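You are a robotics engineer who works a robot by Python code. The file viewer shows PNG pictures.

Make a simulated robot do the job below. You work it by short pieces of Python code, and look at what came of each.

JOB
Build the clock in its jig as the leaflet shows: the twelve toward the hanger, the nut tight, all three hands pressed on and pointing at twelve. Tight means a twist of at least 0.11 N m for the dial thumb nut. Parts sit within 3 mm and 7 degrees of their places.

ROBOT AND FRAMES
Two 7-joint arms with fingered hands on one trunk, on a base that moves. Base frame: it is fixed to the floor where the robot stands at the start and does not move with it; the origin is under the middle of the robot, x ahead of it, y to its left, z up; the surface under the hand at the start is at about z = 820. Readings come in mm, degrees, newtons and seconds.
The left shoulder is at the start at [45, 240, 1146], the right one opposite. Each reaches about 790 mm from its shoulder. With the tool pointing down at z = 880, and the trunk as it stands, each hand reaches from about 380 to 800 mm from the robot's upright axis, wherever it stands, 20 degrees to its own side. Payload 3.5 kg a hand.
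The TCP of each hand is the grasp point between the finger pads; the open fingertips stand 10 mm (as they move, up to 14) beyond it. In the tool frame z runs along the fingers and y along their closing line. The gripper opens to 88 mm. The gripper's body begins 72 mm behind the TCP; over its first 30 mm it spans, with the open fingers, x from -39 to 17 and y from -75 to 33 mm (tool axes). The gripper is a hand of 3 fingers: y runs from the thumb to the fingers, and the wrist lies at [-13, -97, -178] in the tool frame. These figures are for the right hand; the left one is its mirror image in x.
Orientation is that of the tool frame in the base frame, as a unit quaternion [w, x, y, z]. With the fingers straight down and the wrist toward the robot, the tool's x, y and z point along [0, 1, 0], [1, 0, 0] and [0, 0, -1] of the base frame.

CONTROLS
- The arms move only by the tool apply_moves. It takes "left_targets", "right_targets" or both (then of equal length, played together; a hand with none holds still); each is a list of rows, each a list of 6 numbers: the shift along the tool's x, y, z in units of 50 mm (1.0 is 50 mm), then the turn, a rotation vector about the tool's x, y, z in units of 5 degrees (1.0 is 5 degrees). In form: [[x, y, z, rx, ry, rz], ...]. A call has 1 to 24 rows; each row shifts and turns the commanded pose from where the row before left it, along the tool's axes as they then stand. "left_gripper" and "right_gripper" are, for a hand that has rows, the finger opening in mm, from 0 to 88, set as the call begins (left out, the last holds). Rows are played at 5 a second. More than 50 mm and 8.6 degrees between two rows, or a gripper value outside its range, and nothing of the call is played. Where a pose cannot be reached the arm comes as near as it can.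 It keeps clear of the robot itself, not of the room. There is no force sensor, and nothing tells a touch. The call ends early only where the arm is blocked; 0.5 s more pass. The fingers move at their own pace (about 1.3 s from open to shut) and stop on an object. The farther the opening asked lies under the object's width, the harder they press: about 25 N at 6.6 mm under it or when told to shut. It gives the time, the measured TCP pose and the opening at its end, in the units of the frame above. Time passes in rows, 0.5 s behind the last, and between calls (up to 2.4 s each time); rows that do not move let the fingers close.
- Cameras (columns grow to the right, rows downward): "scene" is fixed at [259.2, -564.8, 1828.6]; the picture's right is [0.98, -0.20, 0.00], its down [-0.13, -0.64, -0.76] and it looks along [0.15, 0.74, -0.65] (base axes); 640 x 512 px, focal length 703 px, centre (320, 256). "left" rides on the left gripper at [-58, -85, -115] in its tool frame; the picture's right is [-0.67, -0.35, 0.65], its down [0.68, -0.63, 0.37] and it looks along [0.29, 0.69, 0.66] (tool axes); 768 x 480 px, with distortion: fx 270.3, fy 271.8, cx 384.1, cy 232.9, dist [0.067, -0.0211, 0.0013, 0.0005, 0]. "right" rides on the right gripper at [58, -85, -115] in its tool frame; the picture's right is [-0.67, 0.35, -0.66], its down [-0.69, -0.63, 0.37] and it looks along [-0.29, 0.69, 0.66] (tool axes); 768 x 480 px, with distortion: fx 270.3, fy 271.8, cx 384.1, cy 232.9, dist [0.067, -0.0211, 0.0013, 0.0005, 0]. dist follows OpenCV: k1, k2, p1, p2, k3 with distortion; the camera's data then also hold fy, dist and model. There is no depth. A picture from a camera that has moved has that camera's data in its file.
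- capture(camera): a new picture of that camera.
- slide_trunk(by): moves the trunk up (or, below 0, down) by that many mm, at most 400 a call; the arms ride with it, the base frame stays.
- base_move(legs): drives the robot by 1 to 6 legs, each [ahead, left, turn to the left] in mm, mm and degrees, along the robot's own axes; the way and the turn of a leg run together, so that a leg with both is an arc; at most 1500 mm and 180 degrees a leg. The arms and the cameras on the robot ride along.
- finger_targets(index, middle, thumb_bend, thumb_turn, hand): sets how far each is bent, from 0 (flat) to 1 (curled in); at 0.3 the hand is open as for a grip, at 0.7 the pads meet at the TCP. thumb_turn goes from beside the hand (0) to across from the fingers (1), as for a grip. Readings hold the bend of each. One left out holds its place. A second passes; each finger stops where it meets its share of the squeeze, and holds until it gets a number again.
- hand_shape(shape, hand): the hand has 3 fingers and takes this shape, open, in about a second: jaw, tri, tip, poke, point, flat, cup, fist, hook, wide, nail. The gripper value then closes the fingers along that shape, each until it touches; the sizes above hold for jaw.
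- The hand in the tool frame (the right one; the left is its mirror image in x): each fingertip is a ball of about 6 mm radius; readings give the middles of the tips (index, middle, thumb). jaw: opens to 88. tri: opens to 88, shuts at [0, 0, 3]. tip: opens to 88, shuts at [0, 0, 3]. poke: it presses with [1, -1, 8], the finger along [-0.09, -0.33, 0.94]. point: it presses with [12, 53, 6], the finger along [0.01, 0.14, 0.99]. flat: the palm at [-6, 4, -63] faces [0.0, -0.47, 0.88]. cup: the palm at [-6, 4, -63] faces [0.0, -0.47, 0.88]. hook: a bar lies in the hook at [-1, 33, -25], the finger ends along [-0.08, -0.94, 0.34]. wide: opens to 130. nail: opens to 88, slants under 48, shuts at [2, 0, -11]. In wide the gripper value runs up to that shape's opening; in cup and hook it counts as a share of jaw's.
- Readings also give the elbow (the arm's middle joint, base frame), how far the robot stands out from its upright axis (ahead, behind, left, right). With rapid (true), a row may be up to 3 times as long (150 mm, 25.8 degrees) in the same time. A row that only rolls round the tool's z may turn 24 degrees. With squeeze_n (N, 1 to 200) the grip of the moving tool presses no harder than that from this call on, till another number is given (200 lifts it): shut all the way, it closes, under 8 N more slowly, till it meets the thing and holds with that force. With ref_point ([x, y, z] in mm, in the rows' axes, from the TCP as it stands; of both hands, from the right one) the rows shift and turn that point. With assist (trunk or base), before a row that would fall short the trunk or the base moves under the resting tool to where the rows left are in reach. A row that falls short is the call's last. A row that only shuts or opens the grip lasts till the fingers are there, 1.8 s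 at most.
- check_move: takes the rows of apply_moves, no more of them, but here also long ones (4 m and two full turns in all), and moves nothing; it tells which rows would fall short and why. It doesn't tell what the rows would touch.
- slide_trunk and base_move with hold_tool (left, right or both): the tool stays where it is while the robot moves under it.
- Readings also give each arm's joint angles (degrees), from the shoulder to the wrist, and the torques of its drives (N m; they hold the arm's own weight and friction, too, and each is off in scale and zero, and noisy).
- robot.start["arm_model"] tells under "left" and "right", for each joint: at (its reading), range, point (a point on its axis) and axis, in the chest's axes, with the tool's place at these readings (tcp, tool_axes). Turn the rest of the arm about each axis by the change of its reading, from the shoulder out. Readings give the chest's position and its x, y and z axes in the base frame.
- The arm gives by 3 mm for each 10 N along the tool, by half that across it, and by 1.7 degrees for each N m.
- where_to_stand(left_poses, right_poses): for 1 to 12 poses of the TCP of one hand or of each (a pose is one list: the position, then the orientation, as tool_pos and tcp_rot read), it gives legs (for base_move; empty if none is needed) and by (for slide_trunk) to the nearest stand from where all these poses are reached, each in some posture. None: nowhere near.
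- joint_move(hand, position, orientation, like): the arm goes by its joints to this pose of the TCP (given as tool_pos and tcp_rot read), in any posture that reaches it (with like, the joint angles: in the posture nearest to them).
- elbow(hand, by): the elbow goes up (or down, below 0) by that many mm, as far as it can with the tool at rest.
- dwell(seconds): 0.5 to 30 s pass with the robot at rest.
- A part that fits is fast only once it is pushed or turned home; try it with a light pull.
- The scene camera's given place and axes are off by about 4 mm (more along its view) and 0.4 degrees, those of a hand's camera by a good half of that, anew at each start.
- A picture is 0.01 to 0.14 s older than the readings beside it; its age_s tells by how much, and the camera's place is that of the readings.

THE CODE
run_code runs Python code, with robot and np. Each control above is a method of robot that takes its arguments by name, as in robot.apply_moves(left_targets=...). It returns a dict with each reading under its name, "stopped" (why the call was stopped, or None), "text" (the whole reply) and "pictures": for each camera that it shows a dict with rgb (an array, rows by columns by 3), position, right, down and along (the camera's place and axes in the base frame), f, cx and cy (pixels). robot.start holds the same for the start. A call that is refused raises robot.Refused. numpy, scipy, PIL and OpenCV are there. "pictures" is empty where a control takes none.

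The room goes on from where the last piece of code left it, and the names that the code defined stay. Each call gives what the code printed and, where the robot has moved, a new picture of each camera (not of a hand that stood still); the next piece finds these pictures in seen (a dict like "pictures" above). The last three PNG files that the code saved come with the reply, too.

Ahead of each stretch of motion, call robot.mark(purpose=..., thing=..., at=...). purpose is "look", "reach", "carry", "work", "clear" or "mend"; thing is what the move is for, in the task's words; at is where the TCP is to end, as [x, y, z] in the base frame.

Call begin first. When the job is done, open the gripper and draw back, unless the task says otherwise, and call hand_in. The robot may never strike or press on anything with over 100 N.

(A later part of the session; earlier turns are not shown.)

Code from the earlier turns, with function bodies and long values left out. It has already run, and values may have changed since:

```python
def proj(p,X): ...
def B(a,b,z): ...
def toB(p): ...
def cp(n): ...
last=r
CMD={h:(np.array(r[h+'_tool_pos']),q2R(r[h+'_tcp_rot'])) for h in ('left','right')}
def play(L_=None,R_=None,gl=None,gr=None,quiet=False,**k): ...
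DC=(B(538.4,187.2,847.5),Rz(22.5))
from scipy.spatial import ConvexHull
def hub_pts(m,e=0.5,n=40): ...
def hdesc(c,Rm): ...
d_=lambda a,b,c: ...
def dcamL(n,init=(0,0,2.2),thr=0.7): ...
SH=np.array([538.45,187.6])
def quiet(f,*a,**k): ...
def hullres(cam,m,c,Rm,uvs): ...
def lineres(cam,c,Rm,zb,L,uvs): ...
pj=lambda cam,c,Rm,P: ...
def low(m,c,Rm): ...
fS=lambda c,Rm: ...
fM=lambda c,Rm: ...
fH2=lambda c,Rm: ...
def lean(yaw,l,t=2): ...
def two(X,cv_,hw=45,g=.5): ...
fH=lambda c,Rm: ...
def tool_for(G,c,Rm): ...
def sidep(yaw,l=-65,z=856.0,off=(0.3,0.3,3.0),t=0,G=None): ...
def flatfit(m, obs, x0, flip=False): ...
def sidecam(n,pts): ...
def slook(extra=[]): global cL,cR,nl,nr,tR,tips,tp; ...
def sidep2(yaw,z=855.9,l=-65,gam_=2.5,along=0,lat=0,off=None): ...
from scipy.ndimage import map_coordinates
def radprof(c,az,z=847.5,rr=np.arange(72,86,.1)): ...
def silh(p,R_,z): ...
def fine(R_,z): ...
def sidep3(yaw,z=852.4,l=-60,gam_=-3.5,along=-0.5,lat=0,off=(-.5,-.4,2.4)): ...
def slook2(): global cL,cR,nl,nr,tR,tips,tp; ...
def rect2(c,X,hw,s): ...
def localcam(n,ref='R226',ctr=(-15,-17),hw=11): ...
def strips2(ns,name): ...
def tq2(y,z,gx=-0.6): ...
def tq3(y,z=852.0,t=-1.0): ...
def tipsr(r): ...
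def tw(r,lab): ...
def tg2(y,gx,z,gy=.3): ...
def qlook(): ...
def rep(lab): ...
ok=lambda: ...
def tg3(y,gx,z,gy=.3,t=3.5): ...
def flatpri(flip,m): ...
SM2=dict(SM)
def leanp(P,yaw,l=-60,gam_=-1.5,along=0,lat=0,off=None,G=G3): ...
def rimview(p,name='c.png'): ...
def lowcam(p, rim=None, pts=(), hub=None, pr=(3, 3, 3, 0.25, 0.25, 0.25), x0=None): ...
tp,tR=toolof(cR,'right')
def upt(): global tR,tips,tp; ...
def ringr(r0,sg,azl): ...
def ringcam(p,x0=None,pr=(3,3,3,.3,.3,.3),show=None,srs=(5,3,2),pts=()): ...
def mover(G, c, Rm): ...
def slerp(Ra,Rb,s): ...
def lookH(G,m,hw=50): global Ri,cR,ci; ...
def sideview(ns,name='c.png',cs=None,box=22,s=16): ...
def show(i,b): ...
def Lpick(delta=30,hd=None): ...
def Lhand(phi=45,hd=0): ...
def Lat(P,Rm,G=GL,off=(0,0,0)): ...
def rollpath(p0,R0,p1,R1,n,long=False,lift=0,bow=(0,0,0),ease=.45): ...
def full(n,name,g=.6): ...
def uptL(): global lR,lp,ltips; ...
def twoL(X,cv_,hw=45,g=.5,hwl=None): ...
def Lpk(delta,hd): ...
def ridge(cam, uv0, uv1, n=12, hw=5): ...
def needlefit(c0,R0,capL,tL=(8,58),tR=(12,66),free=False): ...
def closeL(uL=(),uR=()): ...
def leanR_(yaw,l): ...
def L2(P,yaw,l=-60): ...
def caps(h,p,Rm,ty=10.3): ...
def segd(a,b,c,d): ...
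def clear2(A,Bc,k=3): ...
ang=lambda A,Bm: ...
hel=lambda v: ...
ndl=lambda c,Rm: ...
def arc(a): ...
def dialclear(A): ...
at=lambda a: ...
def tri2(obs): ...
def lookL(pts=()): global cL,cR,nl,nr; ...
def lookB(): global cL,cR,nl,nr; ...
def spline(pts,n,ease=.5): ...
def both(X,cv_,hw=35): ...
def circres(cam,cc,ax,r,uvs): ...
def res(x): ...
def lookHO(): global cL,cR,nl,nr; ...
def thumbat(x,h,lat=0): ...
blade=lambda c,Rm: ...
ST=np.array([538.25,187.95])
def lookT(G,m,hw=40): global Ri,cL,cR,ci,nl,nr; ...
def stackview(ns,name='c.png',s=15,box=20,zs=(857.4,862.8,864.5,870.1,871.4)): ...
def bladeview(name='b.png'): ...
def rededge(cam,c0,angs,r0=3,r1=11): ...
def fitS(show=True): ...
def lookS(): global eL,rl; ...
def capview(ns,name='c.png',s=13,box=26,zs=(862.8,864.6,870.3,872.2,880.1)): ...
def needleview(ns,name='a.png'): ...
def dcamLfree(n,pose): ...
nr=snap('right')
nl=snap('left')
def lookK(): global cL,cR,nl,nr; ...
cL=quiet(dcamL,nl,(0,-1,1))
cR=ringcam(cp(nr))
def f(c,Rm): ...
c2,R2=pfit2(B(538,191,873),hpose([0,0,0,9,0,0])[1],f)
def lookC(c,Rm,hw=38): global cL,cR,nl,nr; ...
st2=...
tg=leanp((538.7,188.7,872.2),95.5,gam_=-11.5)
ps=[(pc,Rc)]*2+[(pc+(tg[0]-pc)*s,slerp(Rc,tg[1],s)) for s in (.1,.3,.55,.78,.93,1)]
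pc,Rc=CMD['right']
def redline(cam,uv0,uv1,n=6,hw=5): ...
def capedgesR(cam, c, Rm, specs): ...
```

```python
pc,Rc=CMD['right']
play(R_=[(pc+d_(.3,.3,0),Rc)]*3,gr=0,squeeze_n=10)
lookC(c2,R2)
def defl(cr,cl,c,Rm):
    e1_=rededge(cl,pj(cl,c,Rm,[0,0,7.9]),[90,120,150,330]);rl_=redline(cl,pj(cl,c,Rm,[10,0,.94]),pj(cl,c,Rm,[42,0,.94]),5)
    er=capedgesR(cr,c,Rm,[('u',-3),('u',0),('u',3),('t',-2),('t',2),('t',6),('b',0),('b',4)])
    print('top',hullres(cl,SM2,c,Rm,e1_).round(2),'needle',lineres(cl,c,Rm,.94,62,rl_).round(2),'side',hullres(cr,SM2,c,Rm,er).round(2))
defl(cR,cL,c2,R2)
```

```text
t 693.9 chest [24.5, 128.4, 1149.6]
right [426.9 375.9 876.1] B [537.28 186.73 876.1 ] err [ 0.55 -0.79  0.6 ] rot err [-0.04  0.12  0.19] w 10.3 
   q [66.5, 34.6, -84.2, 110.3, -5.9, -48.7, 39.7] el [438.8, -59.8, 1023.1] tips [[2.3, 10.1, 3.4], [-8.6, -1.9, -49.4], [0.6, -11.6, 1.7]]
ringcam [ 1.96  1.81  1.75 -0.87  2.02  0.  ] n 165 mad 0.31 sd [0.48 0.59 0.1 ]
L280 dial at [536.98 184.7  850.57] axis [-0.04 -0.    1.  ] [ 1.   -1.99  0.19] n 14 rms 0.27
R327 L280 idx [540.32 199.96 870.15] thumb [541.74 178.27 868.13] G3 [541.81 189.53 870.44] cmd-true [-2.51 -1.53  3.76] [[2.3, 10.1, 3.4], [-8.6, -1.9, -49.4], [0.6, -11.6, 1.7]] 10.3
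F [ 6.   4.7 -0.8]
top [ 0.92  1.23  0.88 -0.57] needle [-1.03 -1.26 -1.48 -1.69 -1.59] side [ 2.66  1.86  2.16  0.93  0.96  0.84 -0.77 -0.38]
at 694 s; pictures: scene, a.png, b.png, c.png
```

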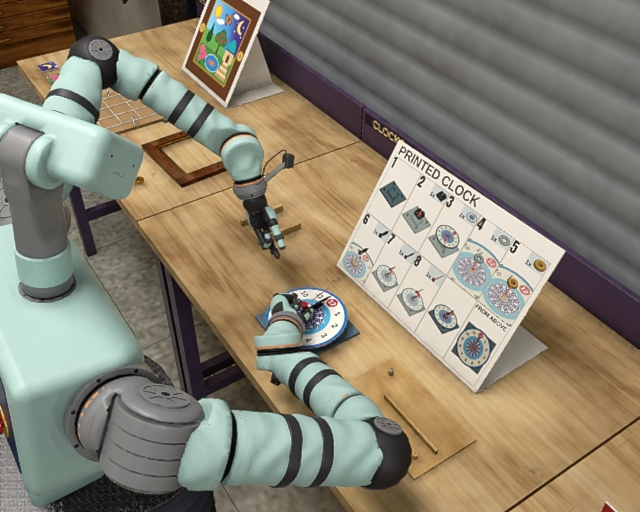

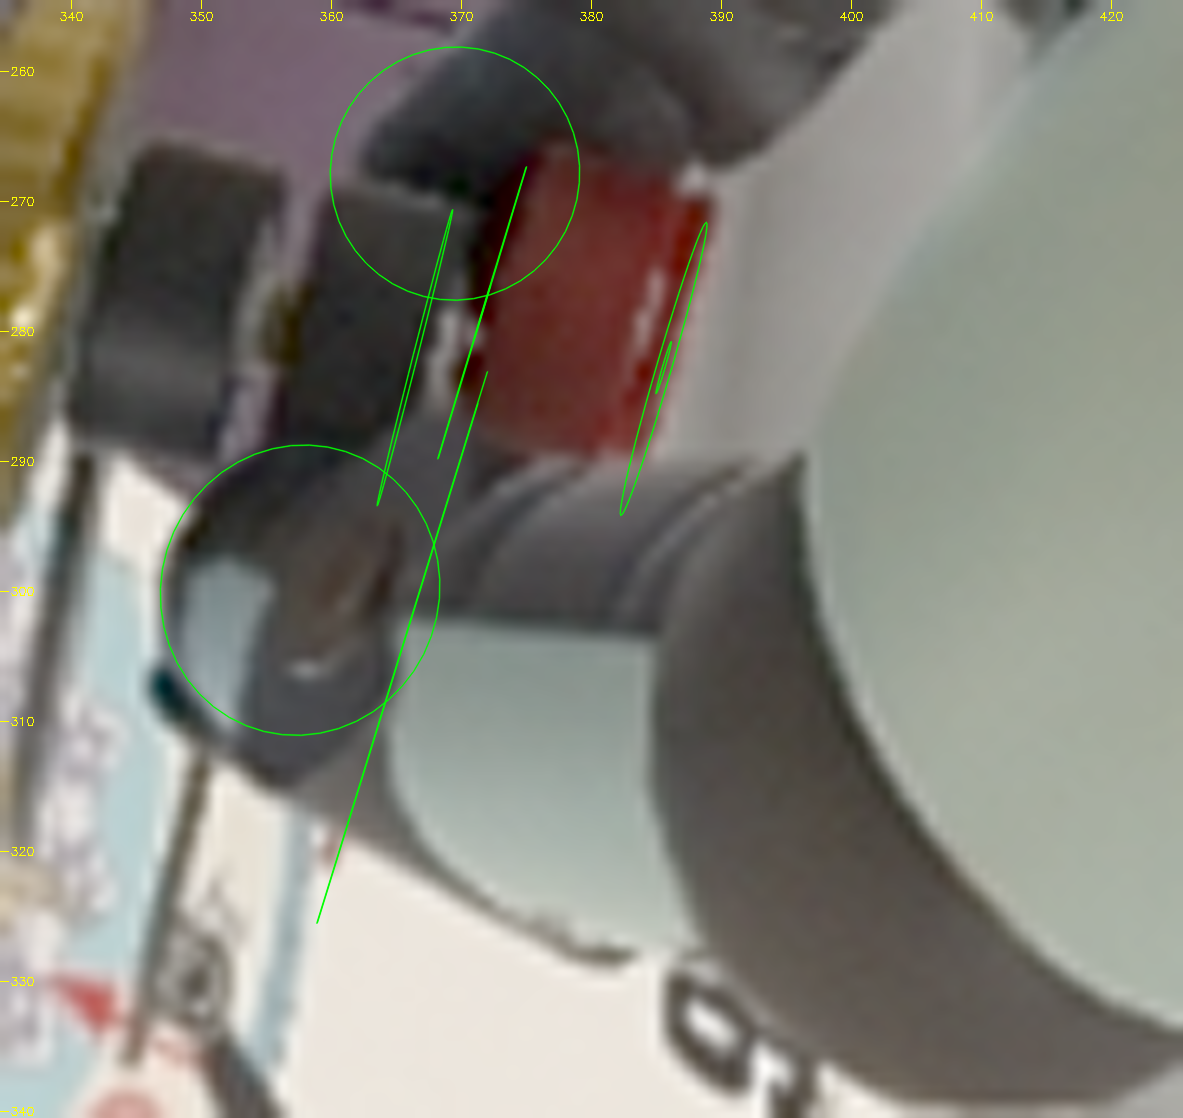

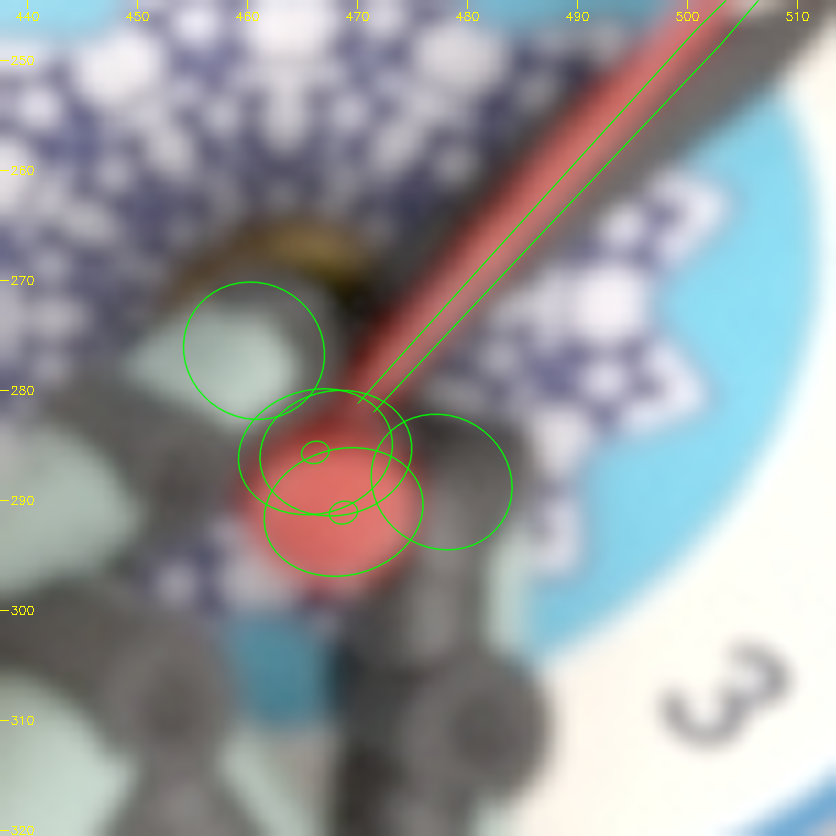

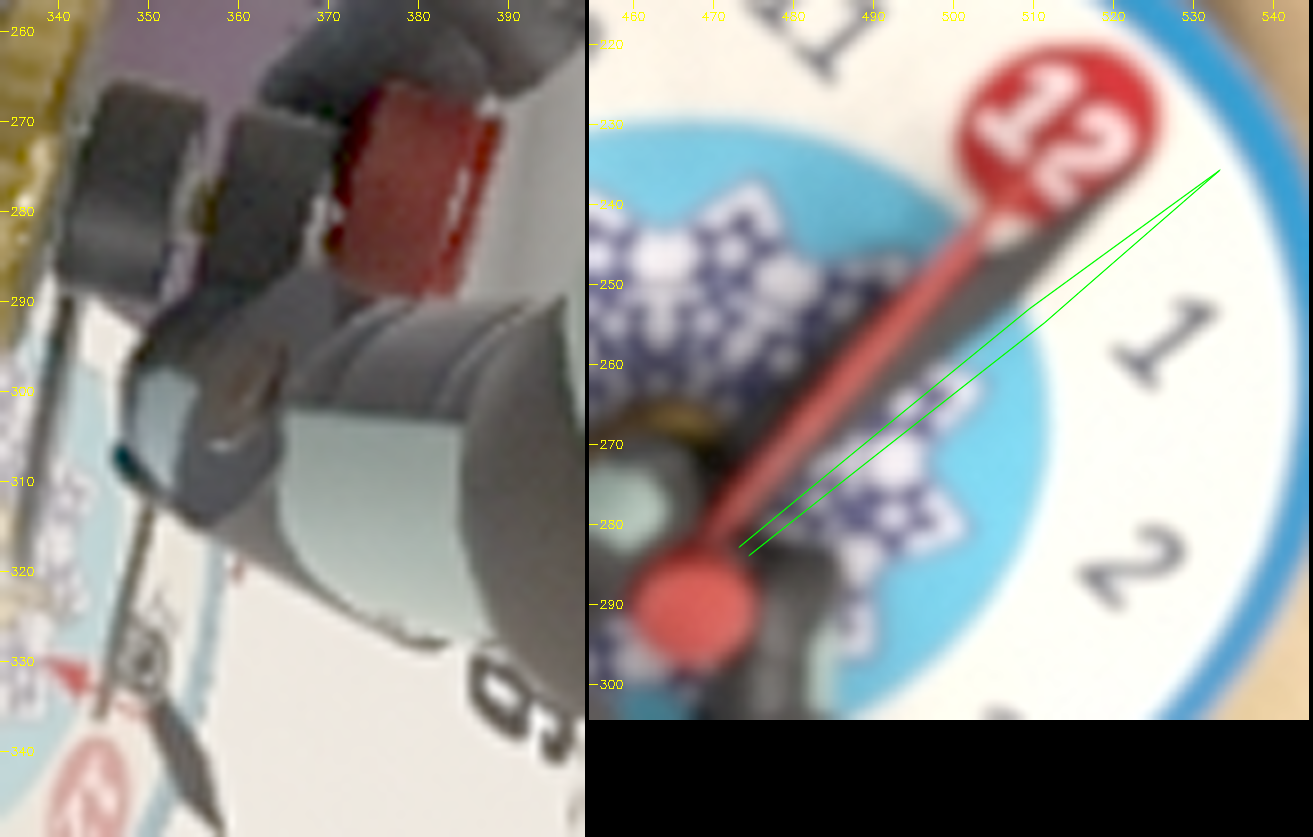

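```python
def sideedge(cam,z,r,sgn=1,zs=(-1,0,1)):
    im=np.log(cam['rgb'].astype(float)+15);u=toB(B(*ST,z)-cam['position']);u[2]=0;u/=np.linalg.norm(u);t=d_(-u[1],u[0],0)*sgn
    ss=np.arange(r-2.5,r+2.5,.03);v=0
    for dz in zs:
        uv=proj(cam,np.array([B(*ST,z+dz)+t*s for s in ss]));v=v+np.stack([map_coordinates(im[...,k],uv[:,::-1].T,order=3) for k in range(3)],1)
    g=np.linalg.norm(v[20:]-v[:-20],axis=1);i=g.argmax();w=np.clip(g-g[i]*.6,0,None)*(abs(np.arange(len(g))-i)<25);return w@ss[10:-10]/w.sum()
for a in ('R316','R317','R318','R319','R321','R322','R323','R324','R325','R326','R327'):
    cr=quiet(ringcam,cp(a),pr=(5,5,5,3,3,.3),srs=(12,8,5,3,2))
    print(a,cr['x'].round(1),'nut %.2f %.2f'%(sideedge(cr,853.5,11.4,1,(-.5,0,.5)),sideedge(cr,853.5,11.4,-1,(-.5,0,.5))),'hour %.2f %.2f'%(sideedge(cr,860.5,6.1),sideedge(cr,861,6.1,-1,(-.5,0,.5))),'min %.2f %.2f'%(sideedge(cr,867,6.1),sideedge(cr,867.5,6.1,-1)))
```

```text
R316 [ 0.8  0.9 -1.6  0.  -0.   0. ] nut 12.99 11.61 hour 5.89 6.22 min 5.95 6.25
R317 [ 0.7  0.2 -0.3 -0.1 -0.  -0. ] nut 11.19 11.70 hour 5.94 6.26 min 5.98 6.25
R318 [ 1.1  1.  -1.1 -0.2  0.5  0. ] nut 11.16 11.71 hour 5.91 6.31 min 5.93 6.22
R319 [ 5.   1.8  3.9 -1.8  4.4 -0. ] nut 12.36 12.32 hour 5.87 6.11 min 5.92 6.81
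R321 [ 0.1  1.6 -1.  -0.1 -0.   0. ] nut 12.39 11.69 hour 5.98 6.34 min 5.95 6.28
R322 [ 0.9  1.5 -1.4 -0.1  0.1  0. ] nut 11.37 11.79 hour 5.93 6.44 min 5.95 6.28
R323 [-0.1  1.5 -1.3 -0.1  0.   0. ] nut 11.54 11.75 hour 5.86 6.37 min 5.93 6.28
R324 [ 0.8  1.6 -0.4 -0.1 -0.1  0. ] nut 11.14 11.56 hour 5.95 6.23 min 5.98 6.17
R325 [-0.6  2.6 -0.6 -0.  -0.   0. ] nut 11.37 11.71 hour 5.71 6.29 min 5.75 8.15
R326 [ 1.2  2.1  0.4 -0.7 -0.1  0. ] nut 11.40 11.75 hour 5.79 6.36 min 5.79 4.21
R327 [ 2.   1.8  1.7 -0.9  2.   0. ] nut 11.32 11.74 hour 5.79 7.16 min 6.58 4.37
at 694 s; pictures: none, as the robot has not moved
```

```python
pc,Rc=CMD['right'];OL=np.array([-.1,-.9,1.8])
tg=leanp((538.2,190.5,877.6),98,gam_=-3.5)
ps=[(pc,Rc)]*2+[(pc+(tg[0]-pc)*s,slerp(Rc,tg[1],s)) for s in (.1,.3,.55,.78,.93,1)]
robot.mark(purpose='mend',thing='second hand (jammed off centre), grip its cap to pull it off',at=[float(v) for v in tg[0]])
play(R_=ps,gr=22,squeeze_n=4)
lookC(c2,R2);defl(cR,cL,c2,R2)
```

```text
t 696.9 chest [23.9, 128.5, 1148.5]
right [424.7 376.9 879.2] B [535.63 188.49 879.2 ] err [ 0.11 -0.89 -1.51] rot err [0.07 0.2  0.11] w 24.3 
   q [74.5, 34.6, -89.1, 111.3, 4.2, -51.2, 35.1] el [453.4, -41.0, 1059.6] tips [[0.0, 16.8, 2.2], [-7.2, -3.1, -40.0], [-0.4, -16.7, 1.6]]
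ringcam [ 0.91  2.16 -2.02  0.04  0.    0.02] n 219 mad 0.39 sd [0.5  0.59 0.1 ]
L281 dial at [537.69 184.62 847.99] axis [-0.  0.  1.] [-0.06 -0.03  0.24] n 15 rms 0.20
R328 L281 idx [535.71 207.72 878.62] thumb [540.13 174.54 877.16] G3 [538.44 191.04 877.35] cmd-true [-0.34 -1.44  2.05] [[0.0, 16.8, 2.2], [-7.2, -3.1, -40.0], [-0.4, -16.7, 1.6]] 24.3
F [-0.4 -0.2  0.9]
top [ 0.13  0.2  -0.02 -0.15] needle [-0.86 -1.08 -1.14 -1.23 -0.91] side [ 1.95  1.81  1.75  1.05  1.08  1.3  -0.73 -0.89]
at 697 s; pictures: scene, right, a.png, b.png, c.png
```

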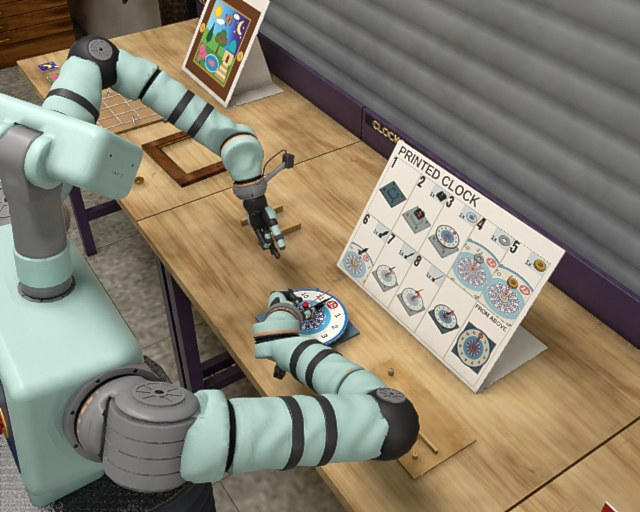

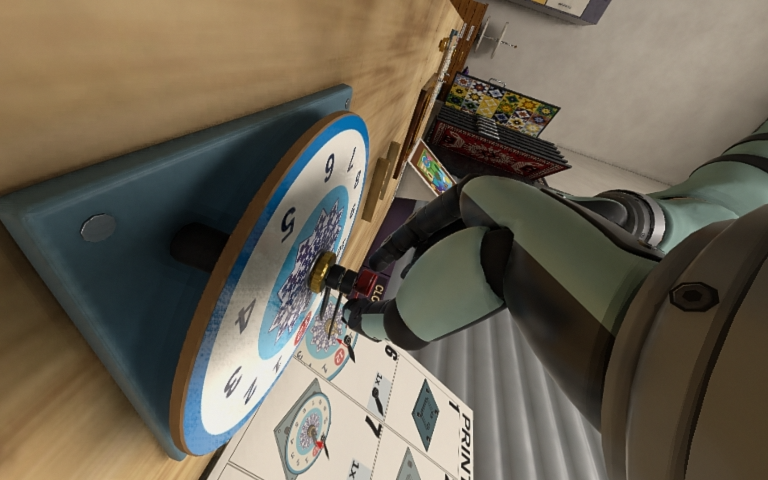

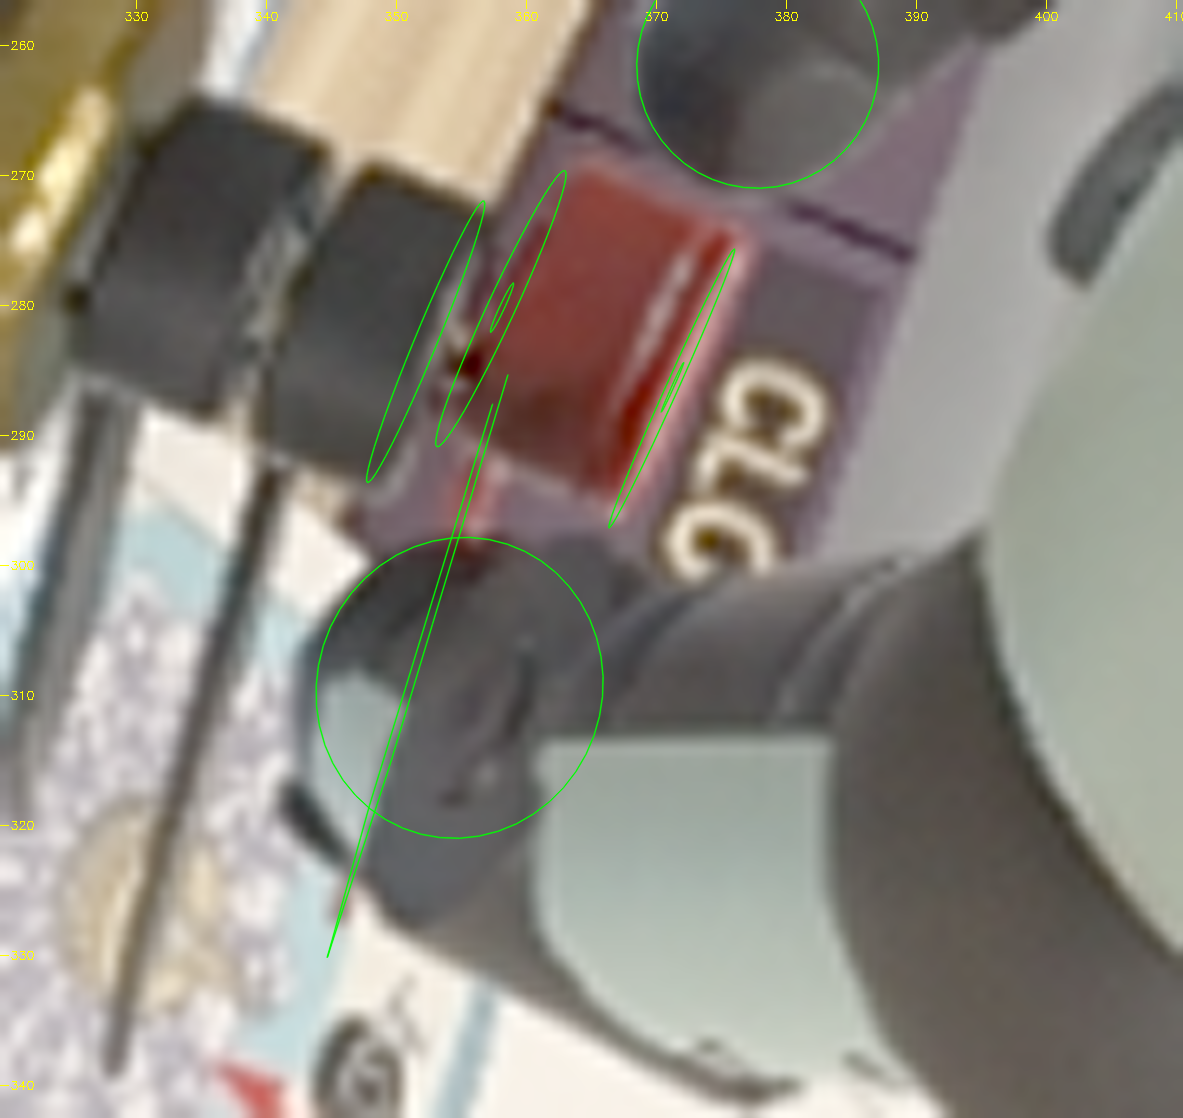

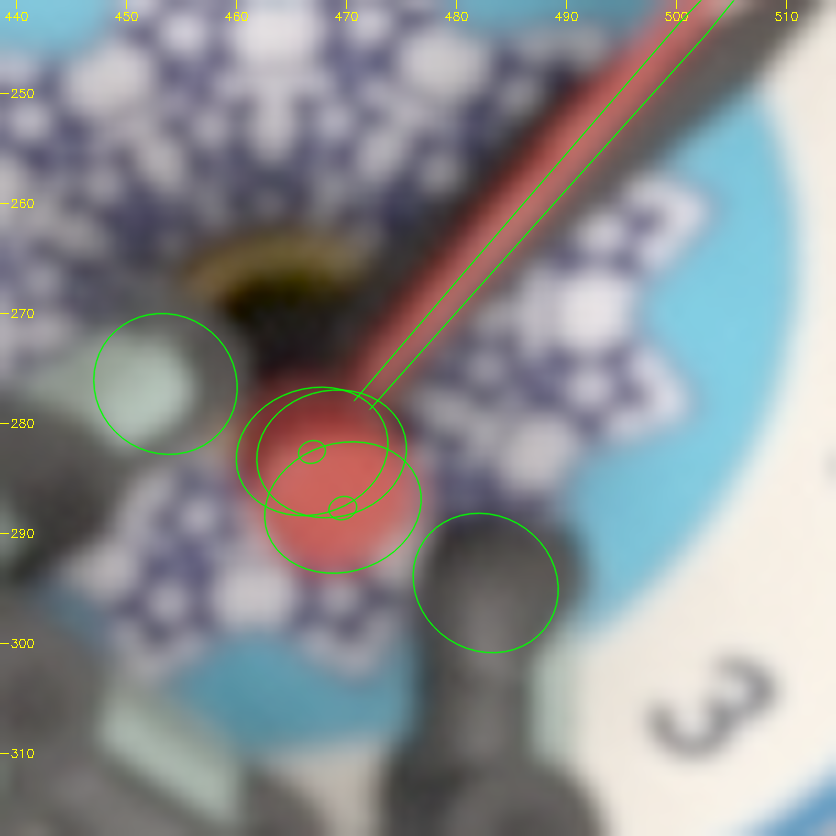

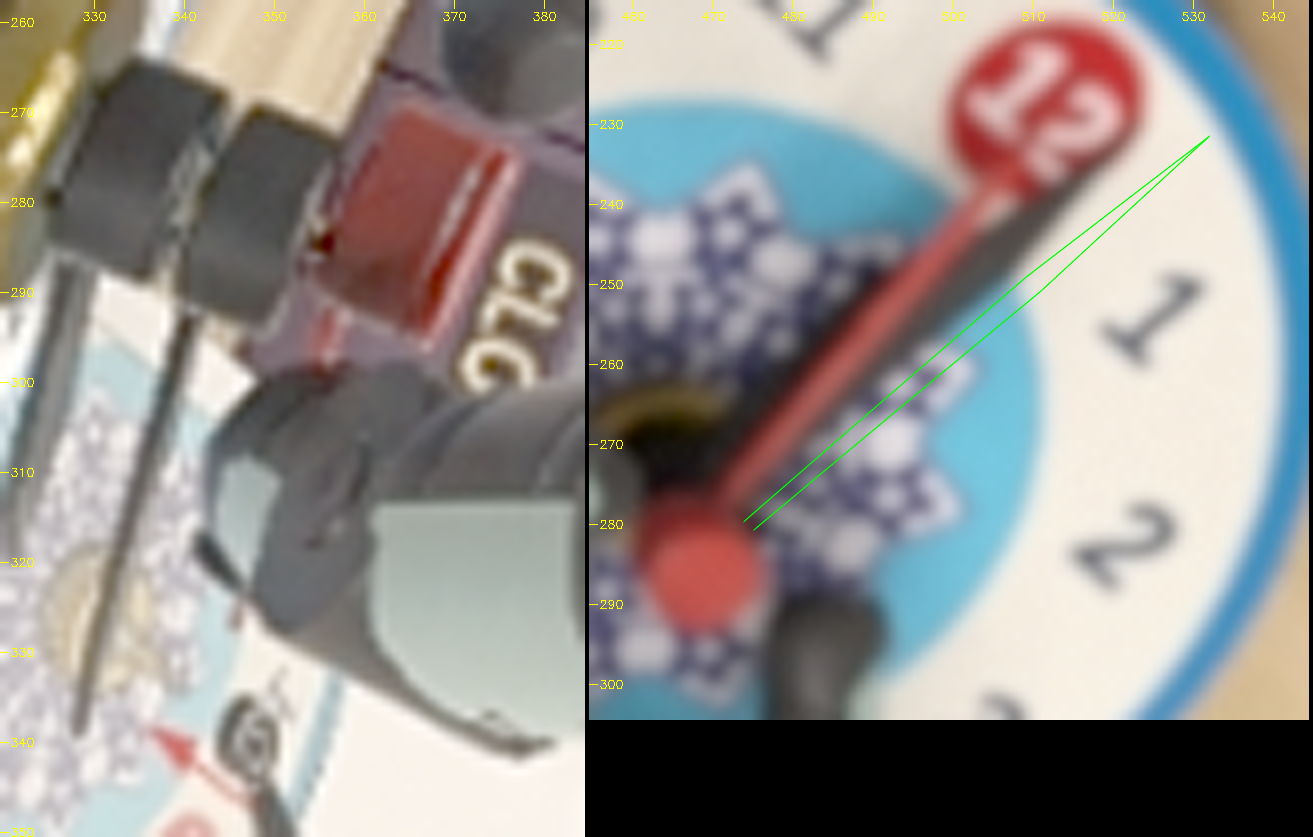

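```python
pc,Rc=CMD['right'];r0=last;c2=c2+d_(0,.5,.1)
play(R_=[(pc,Rc)]*5,gr=0,squeeze_n=5)
lookC(c2,R2);defl(cR,cL,c2,R2)
```

```text
t 699.0 chest [23.8, 128.4, 1148.5]
right [423.  377.  880.4] B [534.09 189.23 880.4 ] err [-1.59 -0.79 -0.31] rot err [ 0.02  0.19 -0.04] w 11.4 
   q [74.5, 34.5, -89.1, 111.4, 4.4, -51.3, 35.1] el [453.4, -41.0, 1059.6] tips [[-0.1, 11.2, 3.5], [-6.8, -3.4, -46.4], [0.7, -10.5, 2.3]]
ringcam [-0.59  2.32 -1.94  0.02 -0.02  0.05] n 218 mad 0.40 sd [0.5  0.6  0.11]
L282 dial at [538.78 185.32 848.43] axis [0. 0. 1.] [-0.04  0.05  0.23] n 16 rms 0.21
R329 L282 idx [535.96 202.45 878.21] thumb [537.57 180.81 876.74] G3 [536.73 191.09 877.85] cmd-true [ 1.37 -1.49  1.55] [[-0.1, 11.2, 3.5], [-6.8, -3.4, -46.4], [0.7, -10.5, 2.3]] 11.4
F [-1.   0.  -0.2]
top [ 1.    0.94  1.06 -0.64] needle [-0.65 -0.84 -0.99 -1.1  -0.91] side [ 2.11  2.07  2.04 -3.02  0.89  1.28 -0.48 -0.31]
at 699 s; pictures: scene, right, a.png, b.png, c.png
```

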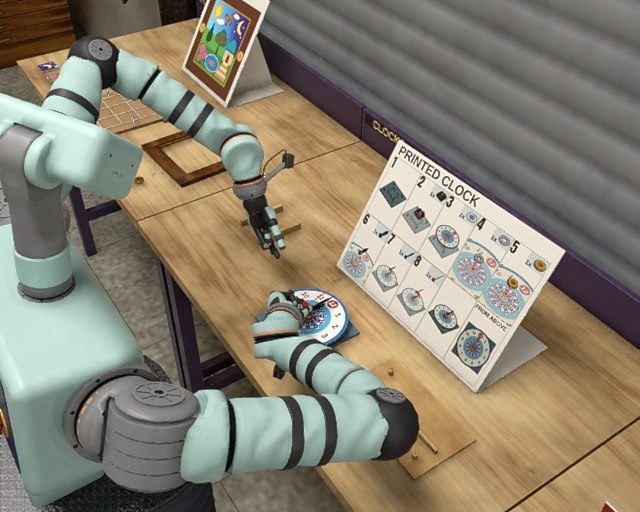

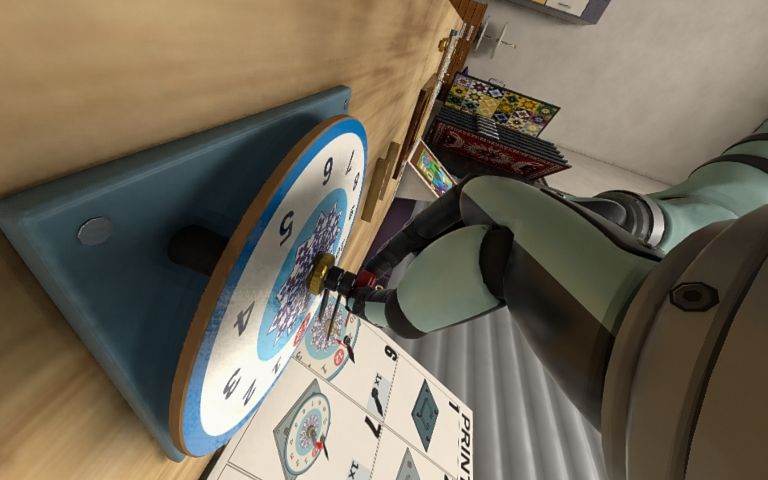

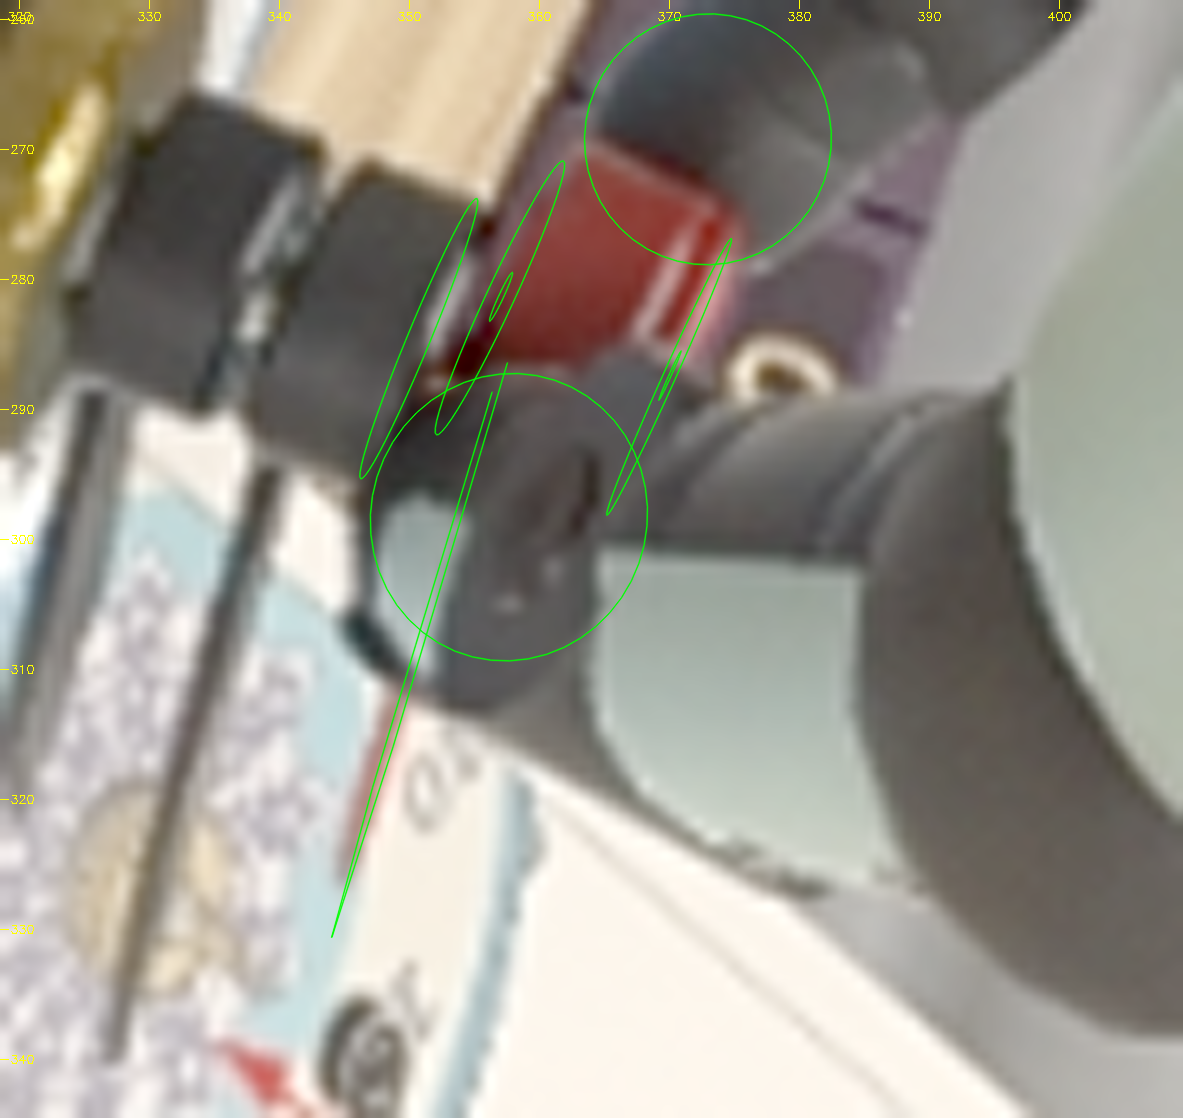

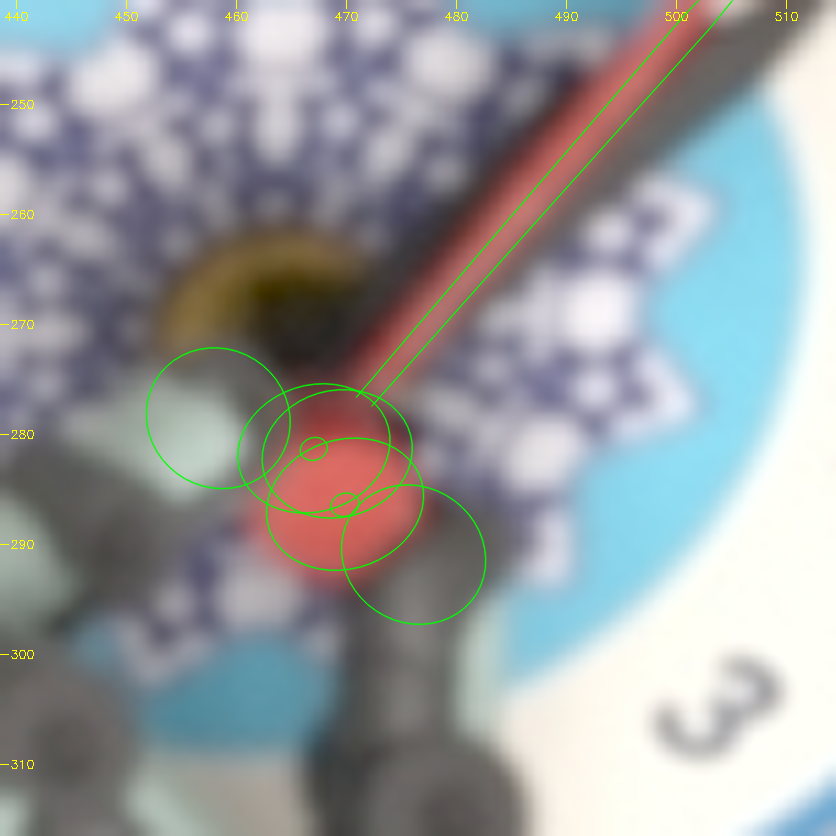

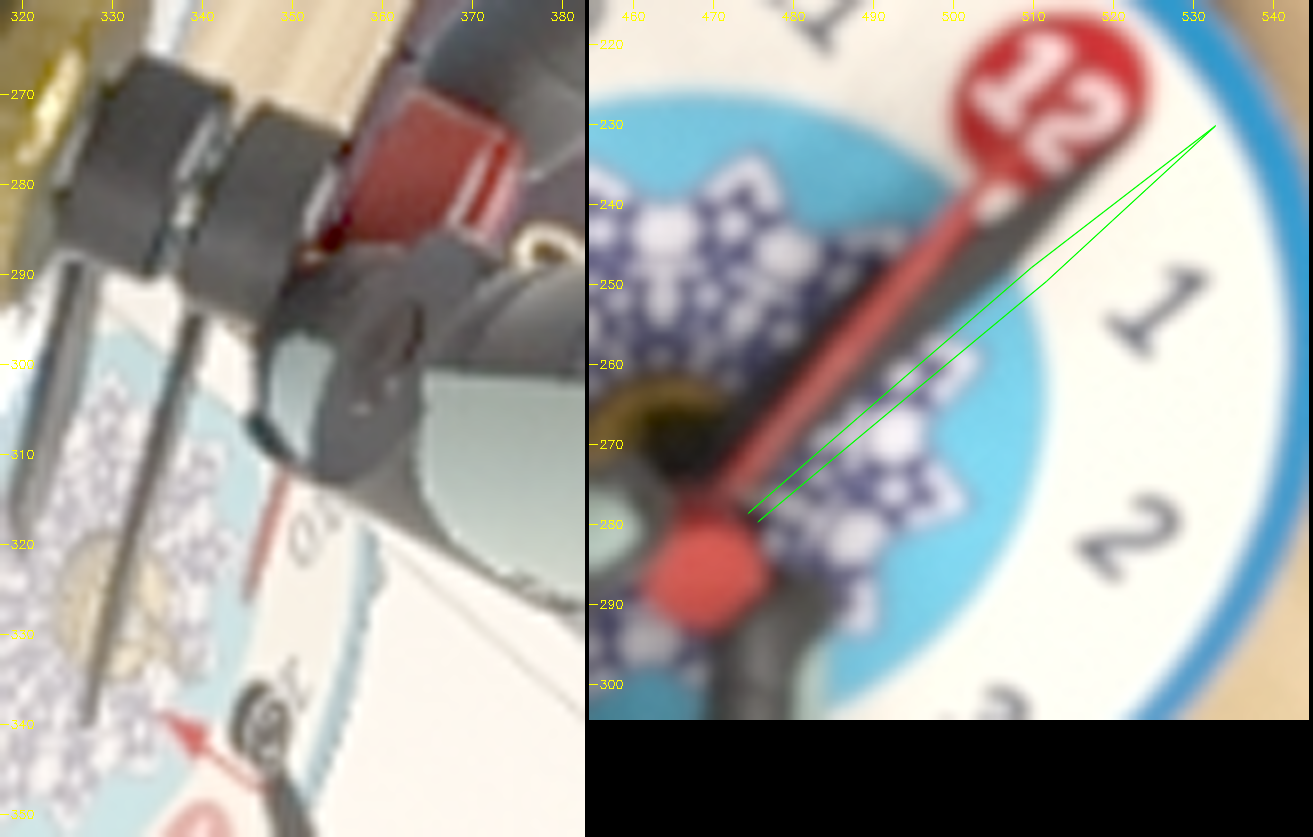

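```python
pc,Rc=CMD['right'];r0=last;c2=c2+d_(-.65,.4,0);GS=(tR.T@(c2-tp),tR.T@R2);nI=nr
robot.mark(purpose='mend',thing='second hand (jammed off centre), pull it off the pin',at=[float(v) for v in pc+[0,0,8]])
play(R_=[(pc+[0,0,dz],Rc) for dz in (.5,1.4,2.5,3.5)],squeeze_n=7)
lookC(c2,R2);defl(cR,cL,c2,R2);print('by G',hdesc(tp+tR@GS[0],tR@GS[1]))
```

```text
t 700.2 chest [24.1, 128.6, 1148.5]
right [424.7 377.3 884.5] B [535.78 188.86 884.5 ] err [ 0.11 -0.49  0.29] rot err [ 0.02  0.19 -0.04] w 11.8 
   q [74.9, 34.7, -88.9, 111.6, 5.0, -51.4, 34.9] el [454.9, -41.4, 1061.6] tips [[-0.1, 11.2, 3.5], [-6.8, -3.4, -46.4], [0.8, -11.2, 2.1]]
ringcam [-2.19  2.41 -5.12  0.11 -1.77  0.07] n 218 mad 0.38 sd [0.52 0.62 0.1 ]
L283 dial at [539.07 185.79 850.51] axis [ 0.03 -0.01  1.  ] [-0.    1.92  0.22] n 15 rms 0.21
R330 L283 idx [535.71 202.41 879.11] thumb [537.26 180.03 877.91] G3 [536.5  191.05 878.9 ] cmd-true [ 1.6  -1.45  4.  ] [[-0.1, 11.2, 3.5], [-6.8, -3.4, -46.4], [0.8, -11.2, 2.1]] 11.8
F [ 0.9  0.1 -1.3]
top [0.79 0.61 0.16 0.08] needle [-0.16 -0.39 -0.31 -0.43 -0.22] side [ 0.84  0.73  0.68 -2.62  1.18  1.03 -0.9  -0.75]
by G foot [537.14 191.56 873.74] heading 9.5 blade rise 1.7 axis [-0.02 -0.05  1.  ]
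at 700 s; pictures: scene, right, a.png, b.png, c.png
```

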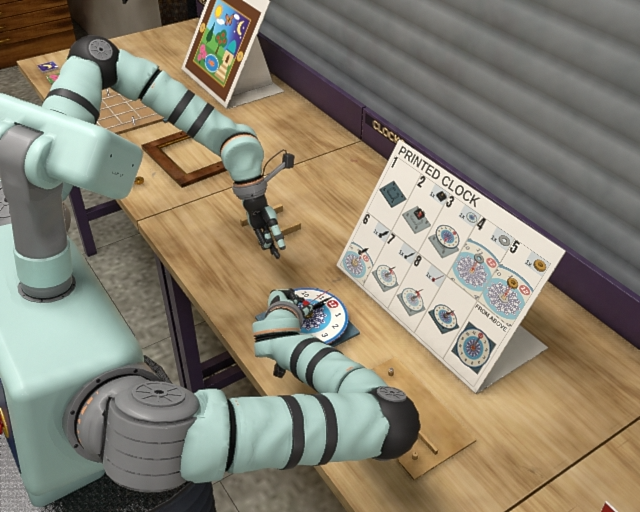

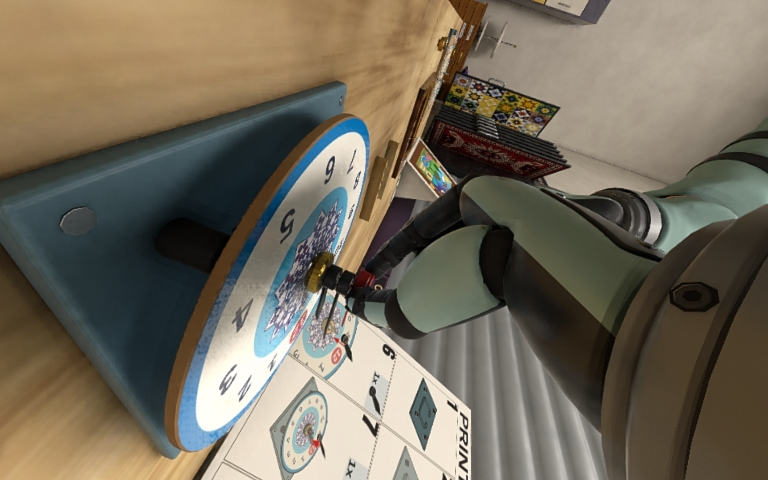

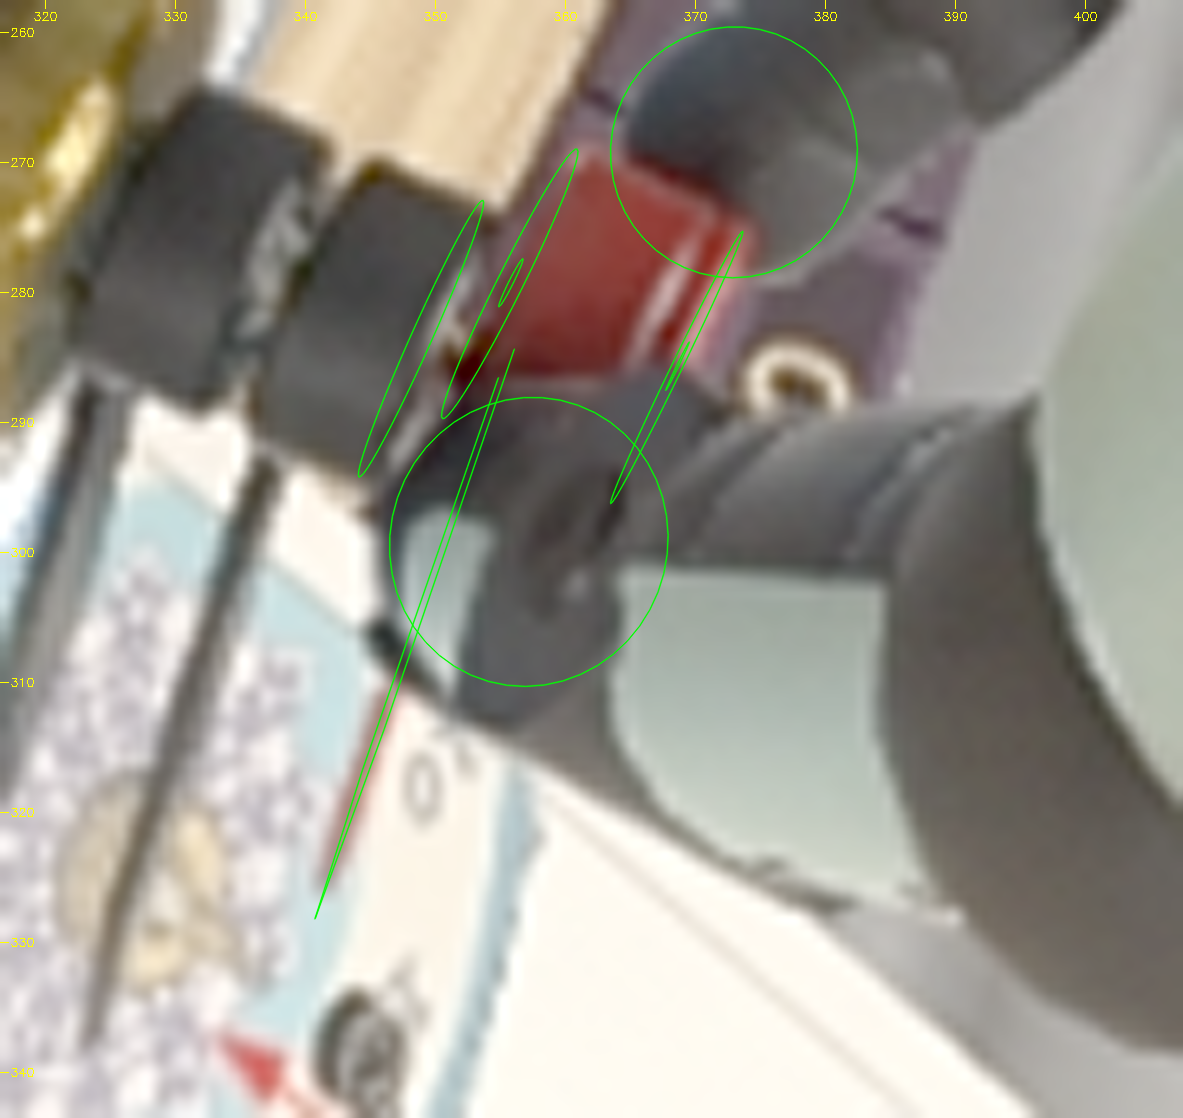

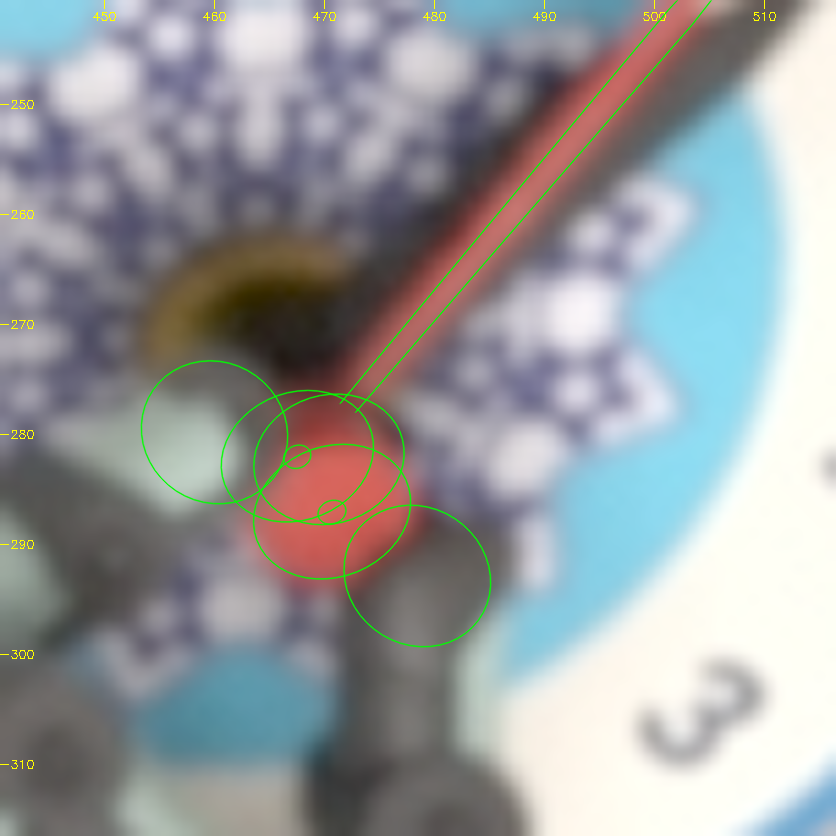

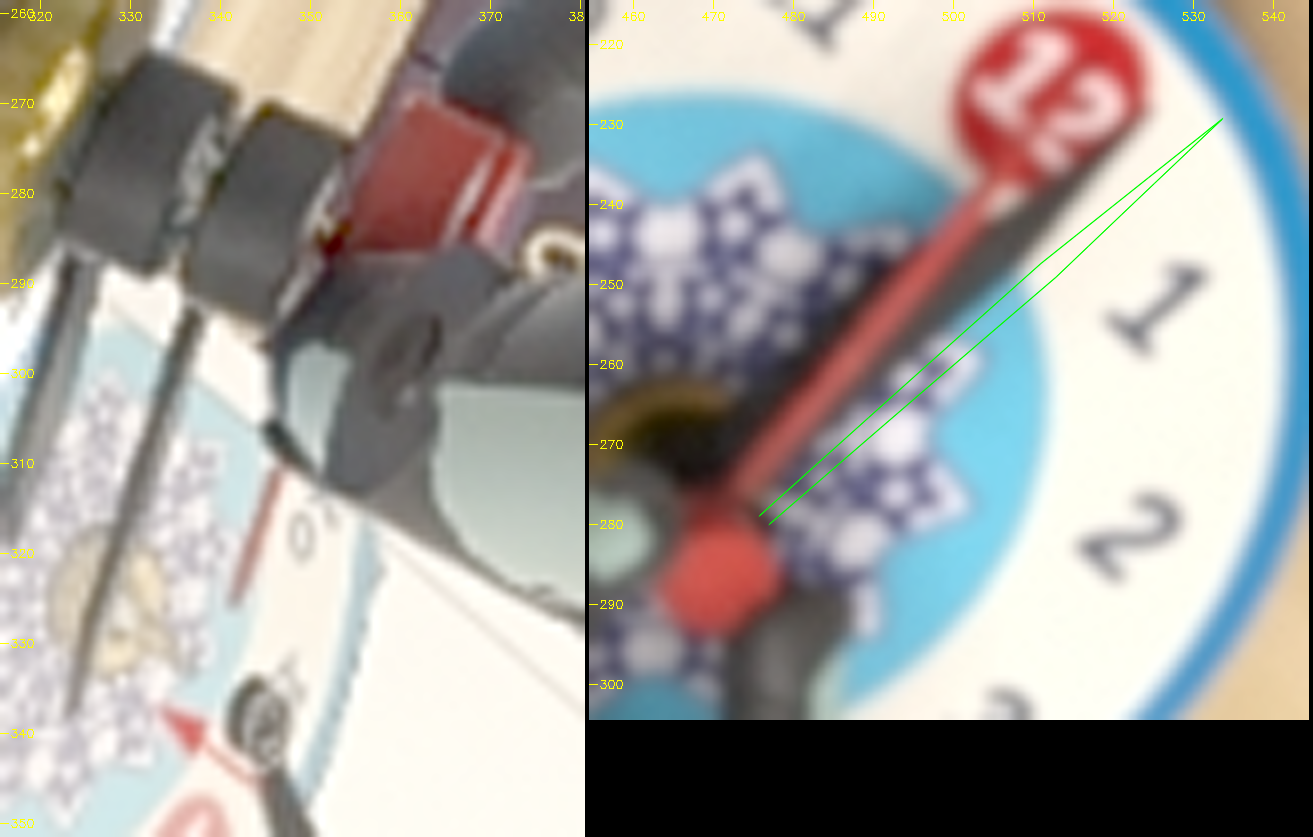

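```python
pL,RL=CMD['left'];print(toB(pL),[hel(RL[:,k]) for k in range(3)],last['left_fingertips'],last['left_joint angles'],toB(np.array(last['left_elbow'])))
print('cam',toB(pL+RL@[-58,-85,-115]),'wrist',toB(pL+RL@[13,-97,-178]))
print('left offset: cam nominal',toB(cp(nl)['position']),'fitted (L281)',toB(quiet(dcamL,'L281',(0,-1,1))['position']),toB(cp('L281')['position']))
pc,Rc=CMD['right']
for P in ((552,210,853),(556,212,853),(560,208,853)):
    Bl=caps('left',B(*P)-RL@[0,0,2.5],RL,5);Br=caps('right',pc-d_(0,-1.3,2),Rc,11)
    print(P,clear2(Bl,Br,3),'|',clear2(Bl,st2+ndl(c2,R2)+[('hour',B(*SH,858.3)+d_(7,0,0),B(*SH,858.3)+d_(45,0,0),4.5)],3))
```

```text
[533. 274. 960.] [(180, 0), (90, -60), (-90, -30)] [[-0.7, 21.0, 2.8], [7.4, -3.0, -39.6], [-0.2, -21.3, 2.0]] [120.3, 69.2, -128.1, 107.7, -56.2, 46.7, -74.6] [ 329.    528.03 1293.5 ]
cam [ 591.    331.09 1091.11] wrist [ 520.    379.65 1133.  ]
left offset: cam nominal [ 588.42  328.64 1089.1 ] fitted (L281) [ 589.55  330.87 1088.64] [ 588.33  328.68 1089.1 ]
(552, 210, 853) t2-it 8.7 tt-it 11.4 t1-it 11.8 | tt-nut 8.1 tt-hour 9.4 it-nut 9.6
(556, 212, 853) t2-it 12.7 tt-it 15.1 t1-it 15.5 | tt-hour 11.4 tt-nut 11.8 t2-needle 12.3
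(560, 208, 853) t2-it 13.7 t1-it 14.9 tt-it 16.5 | tt-hour 7.4 t2-needle 8.0 tt-needle 9.7
at 700 s; pictures: none, as the robot has not moved
```

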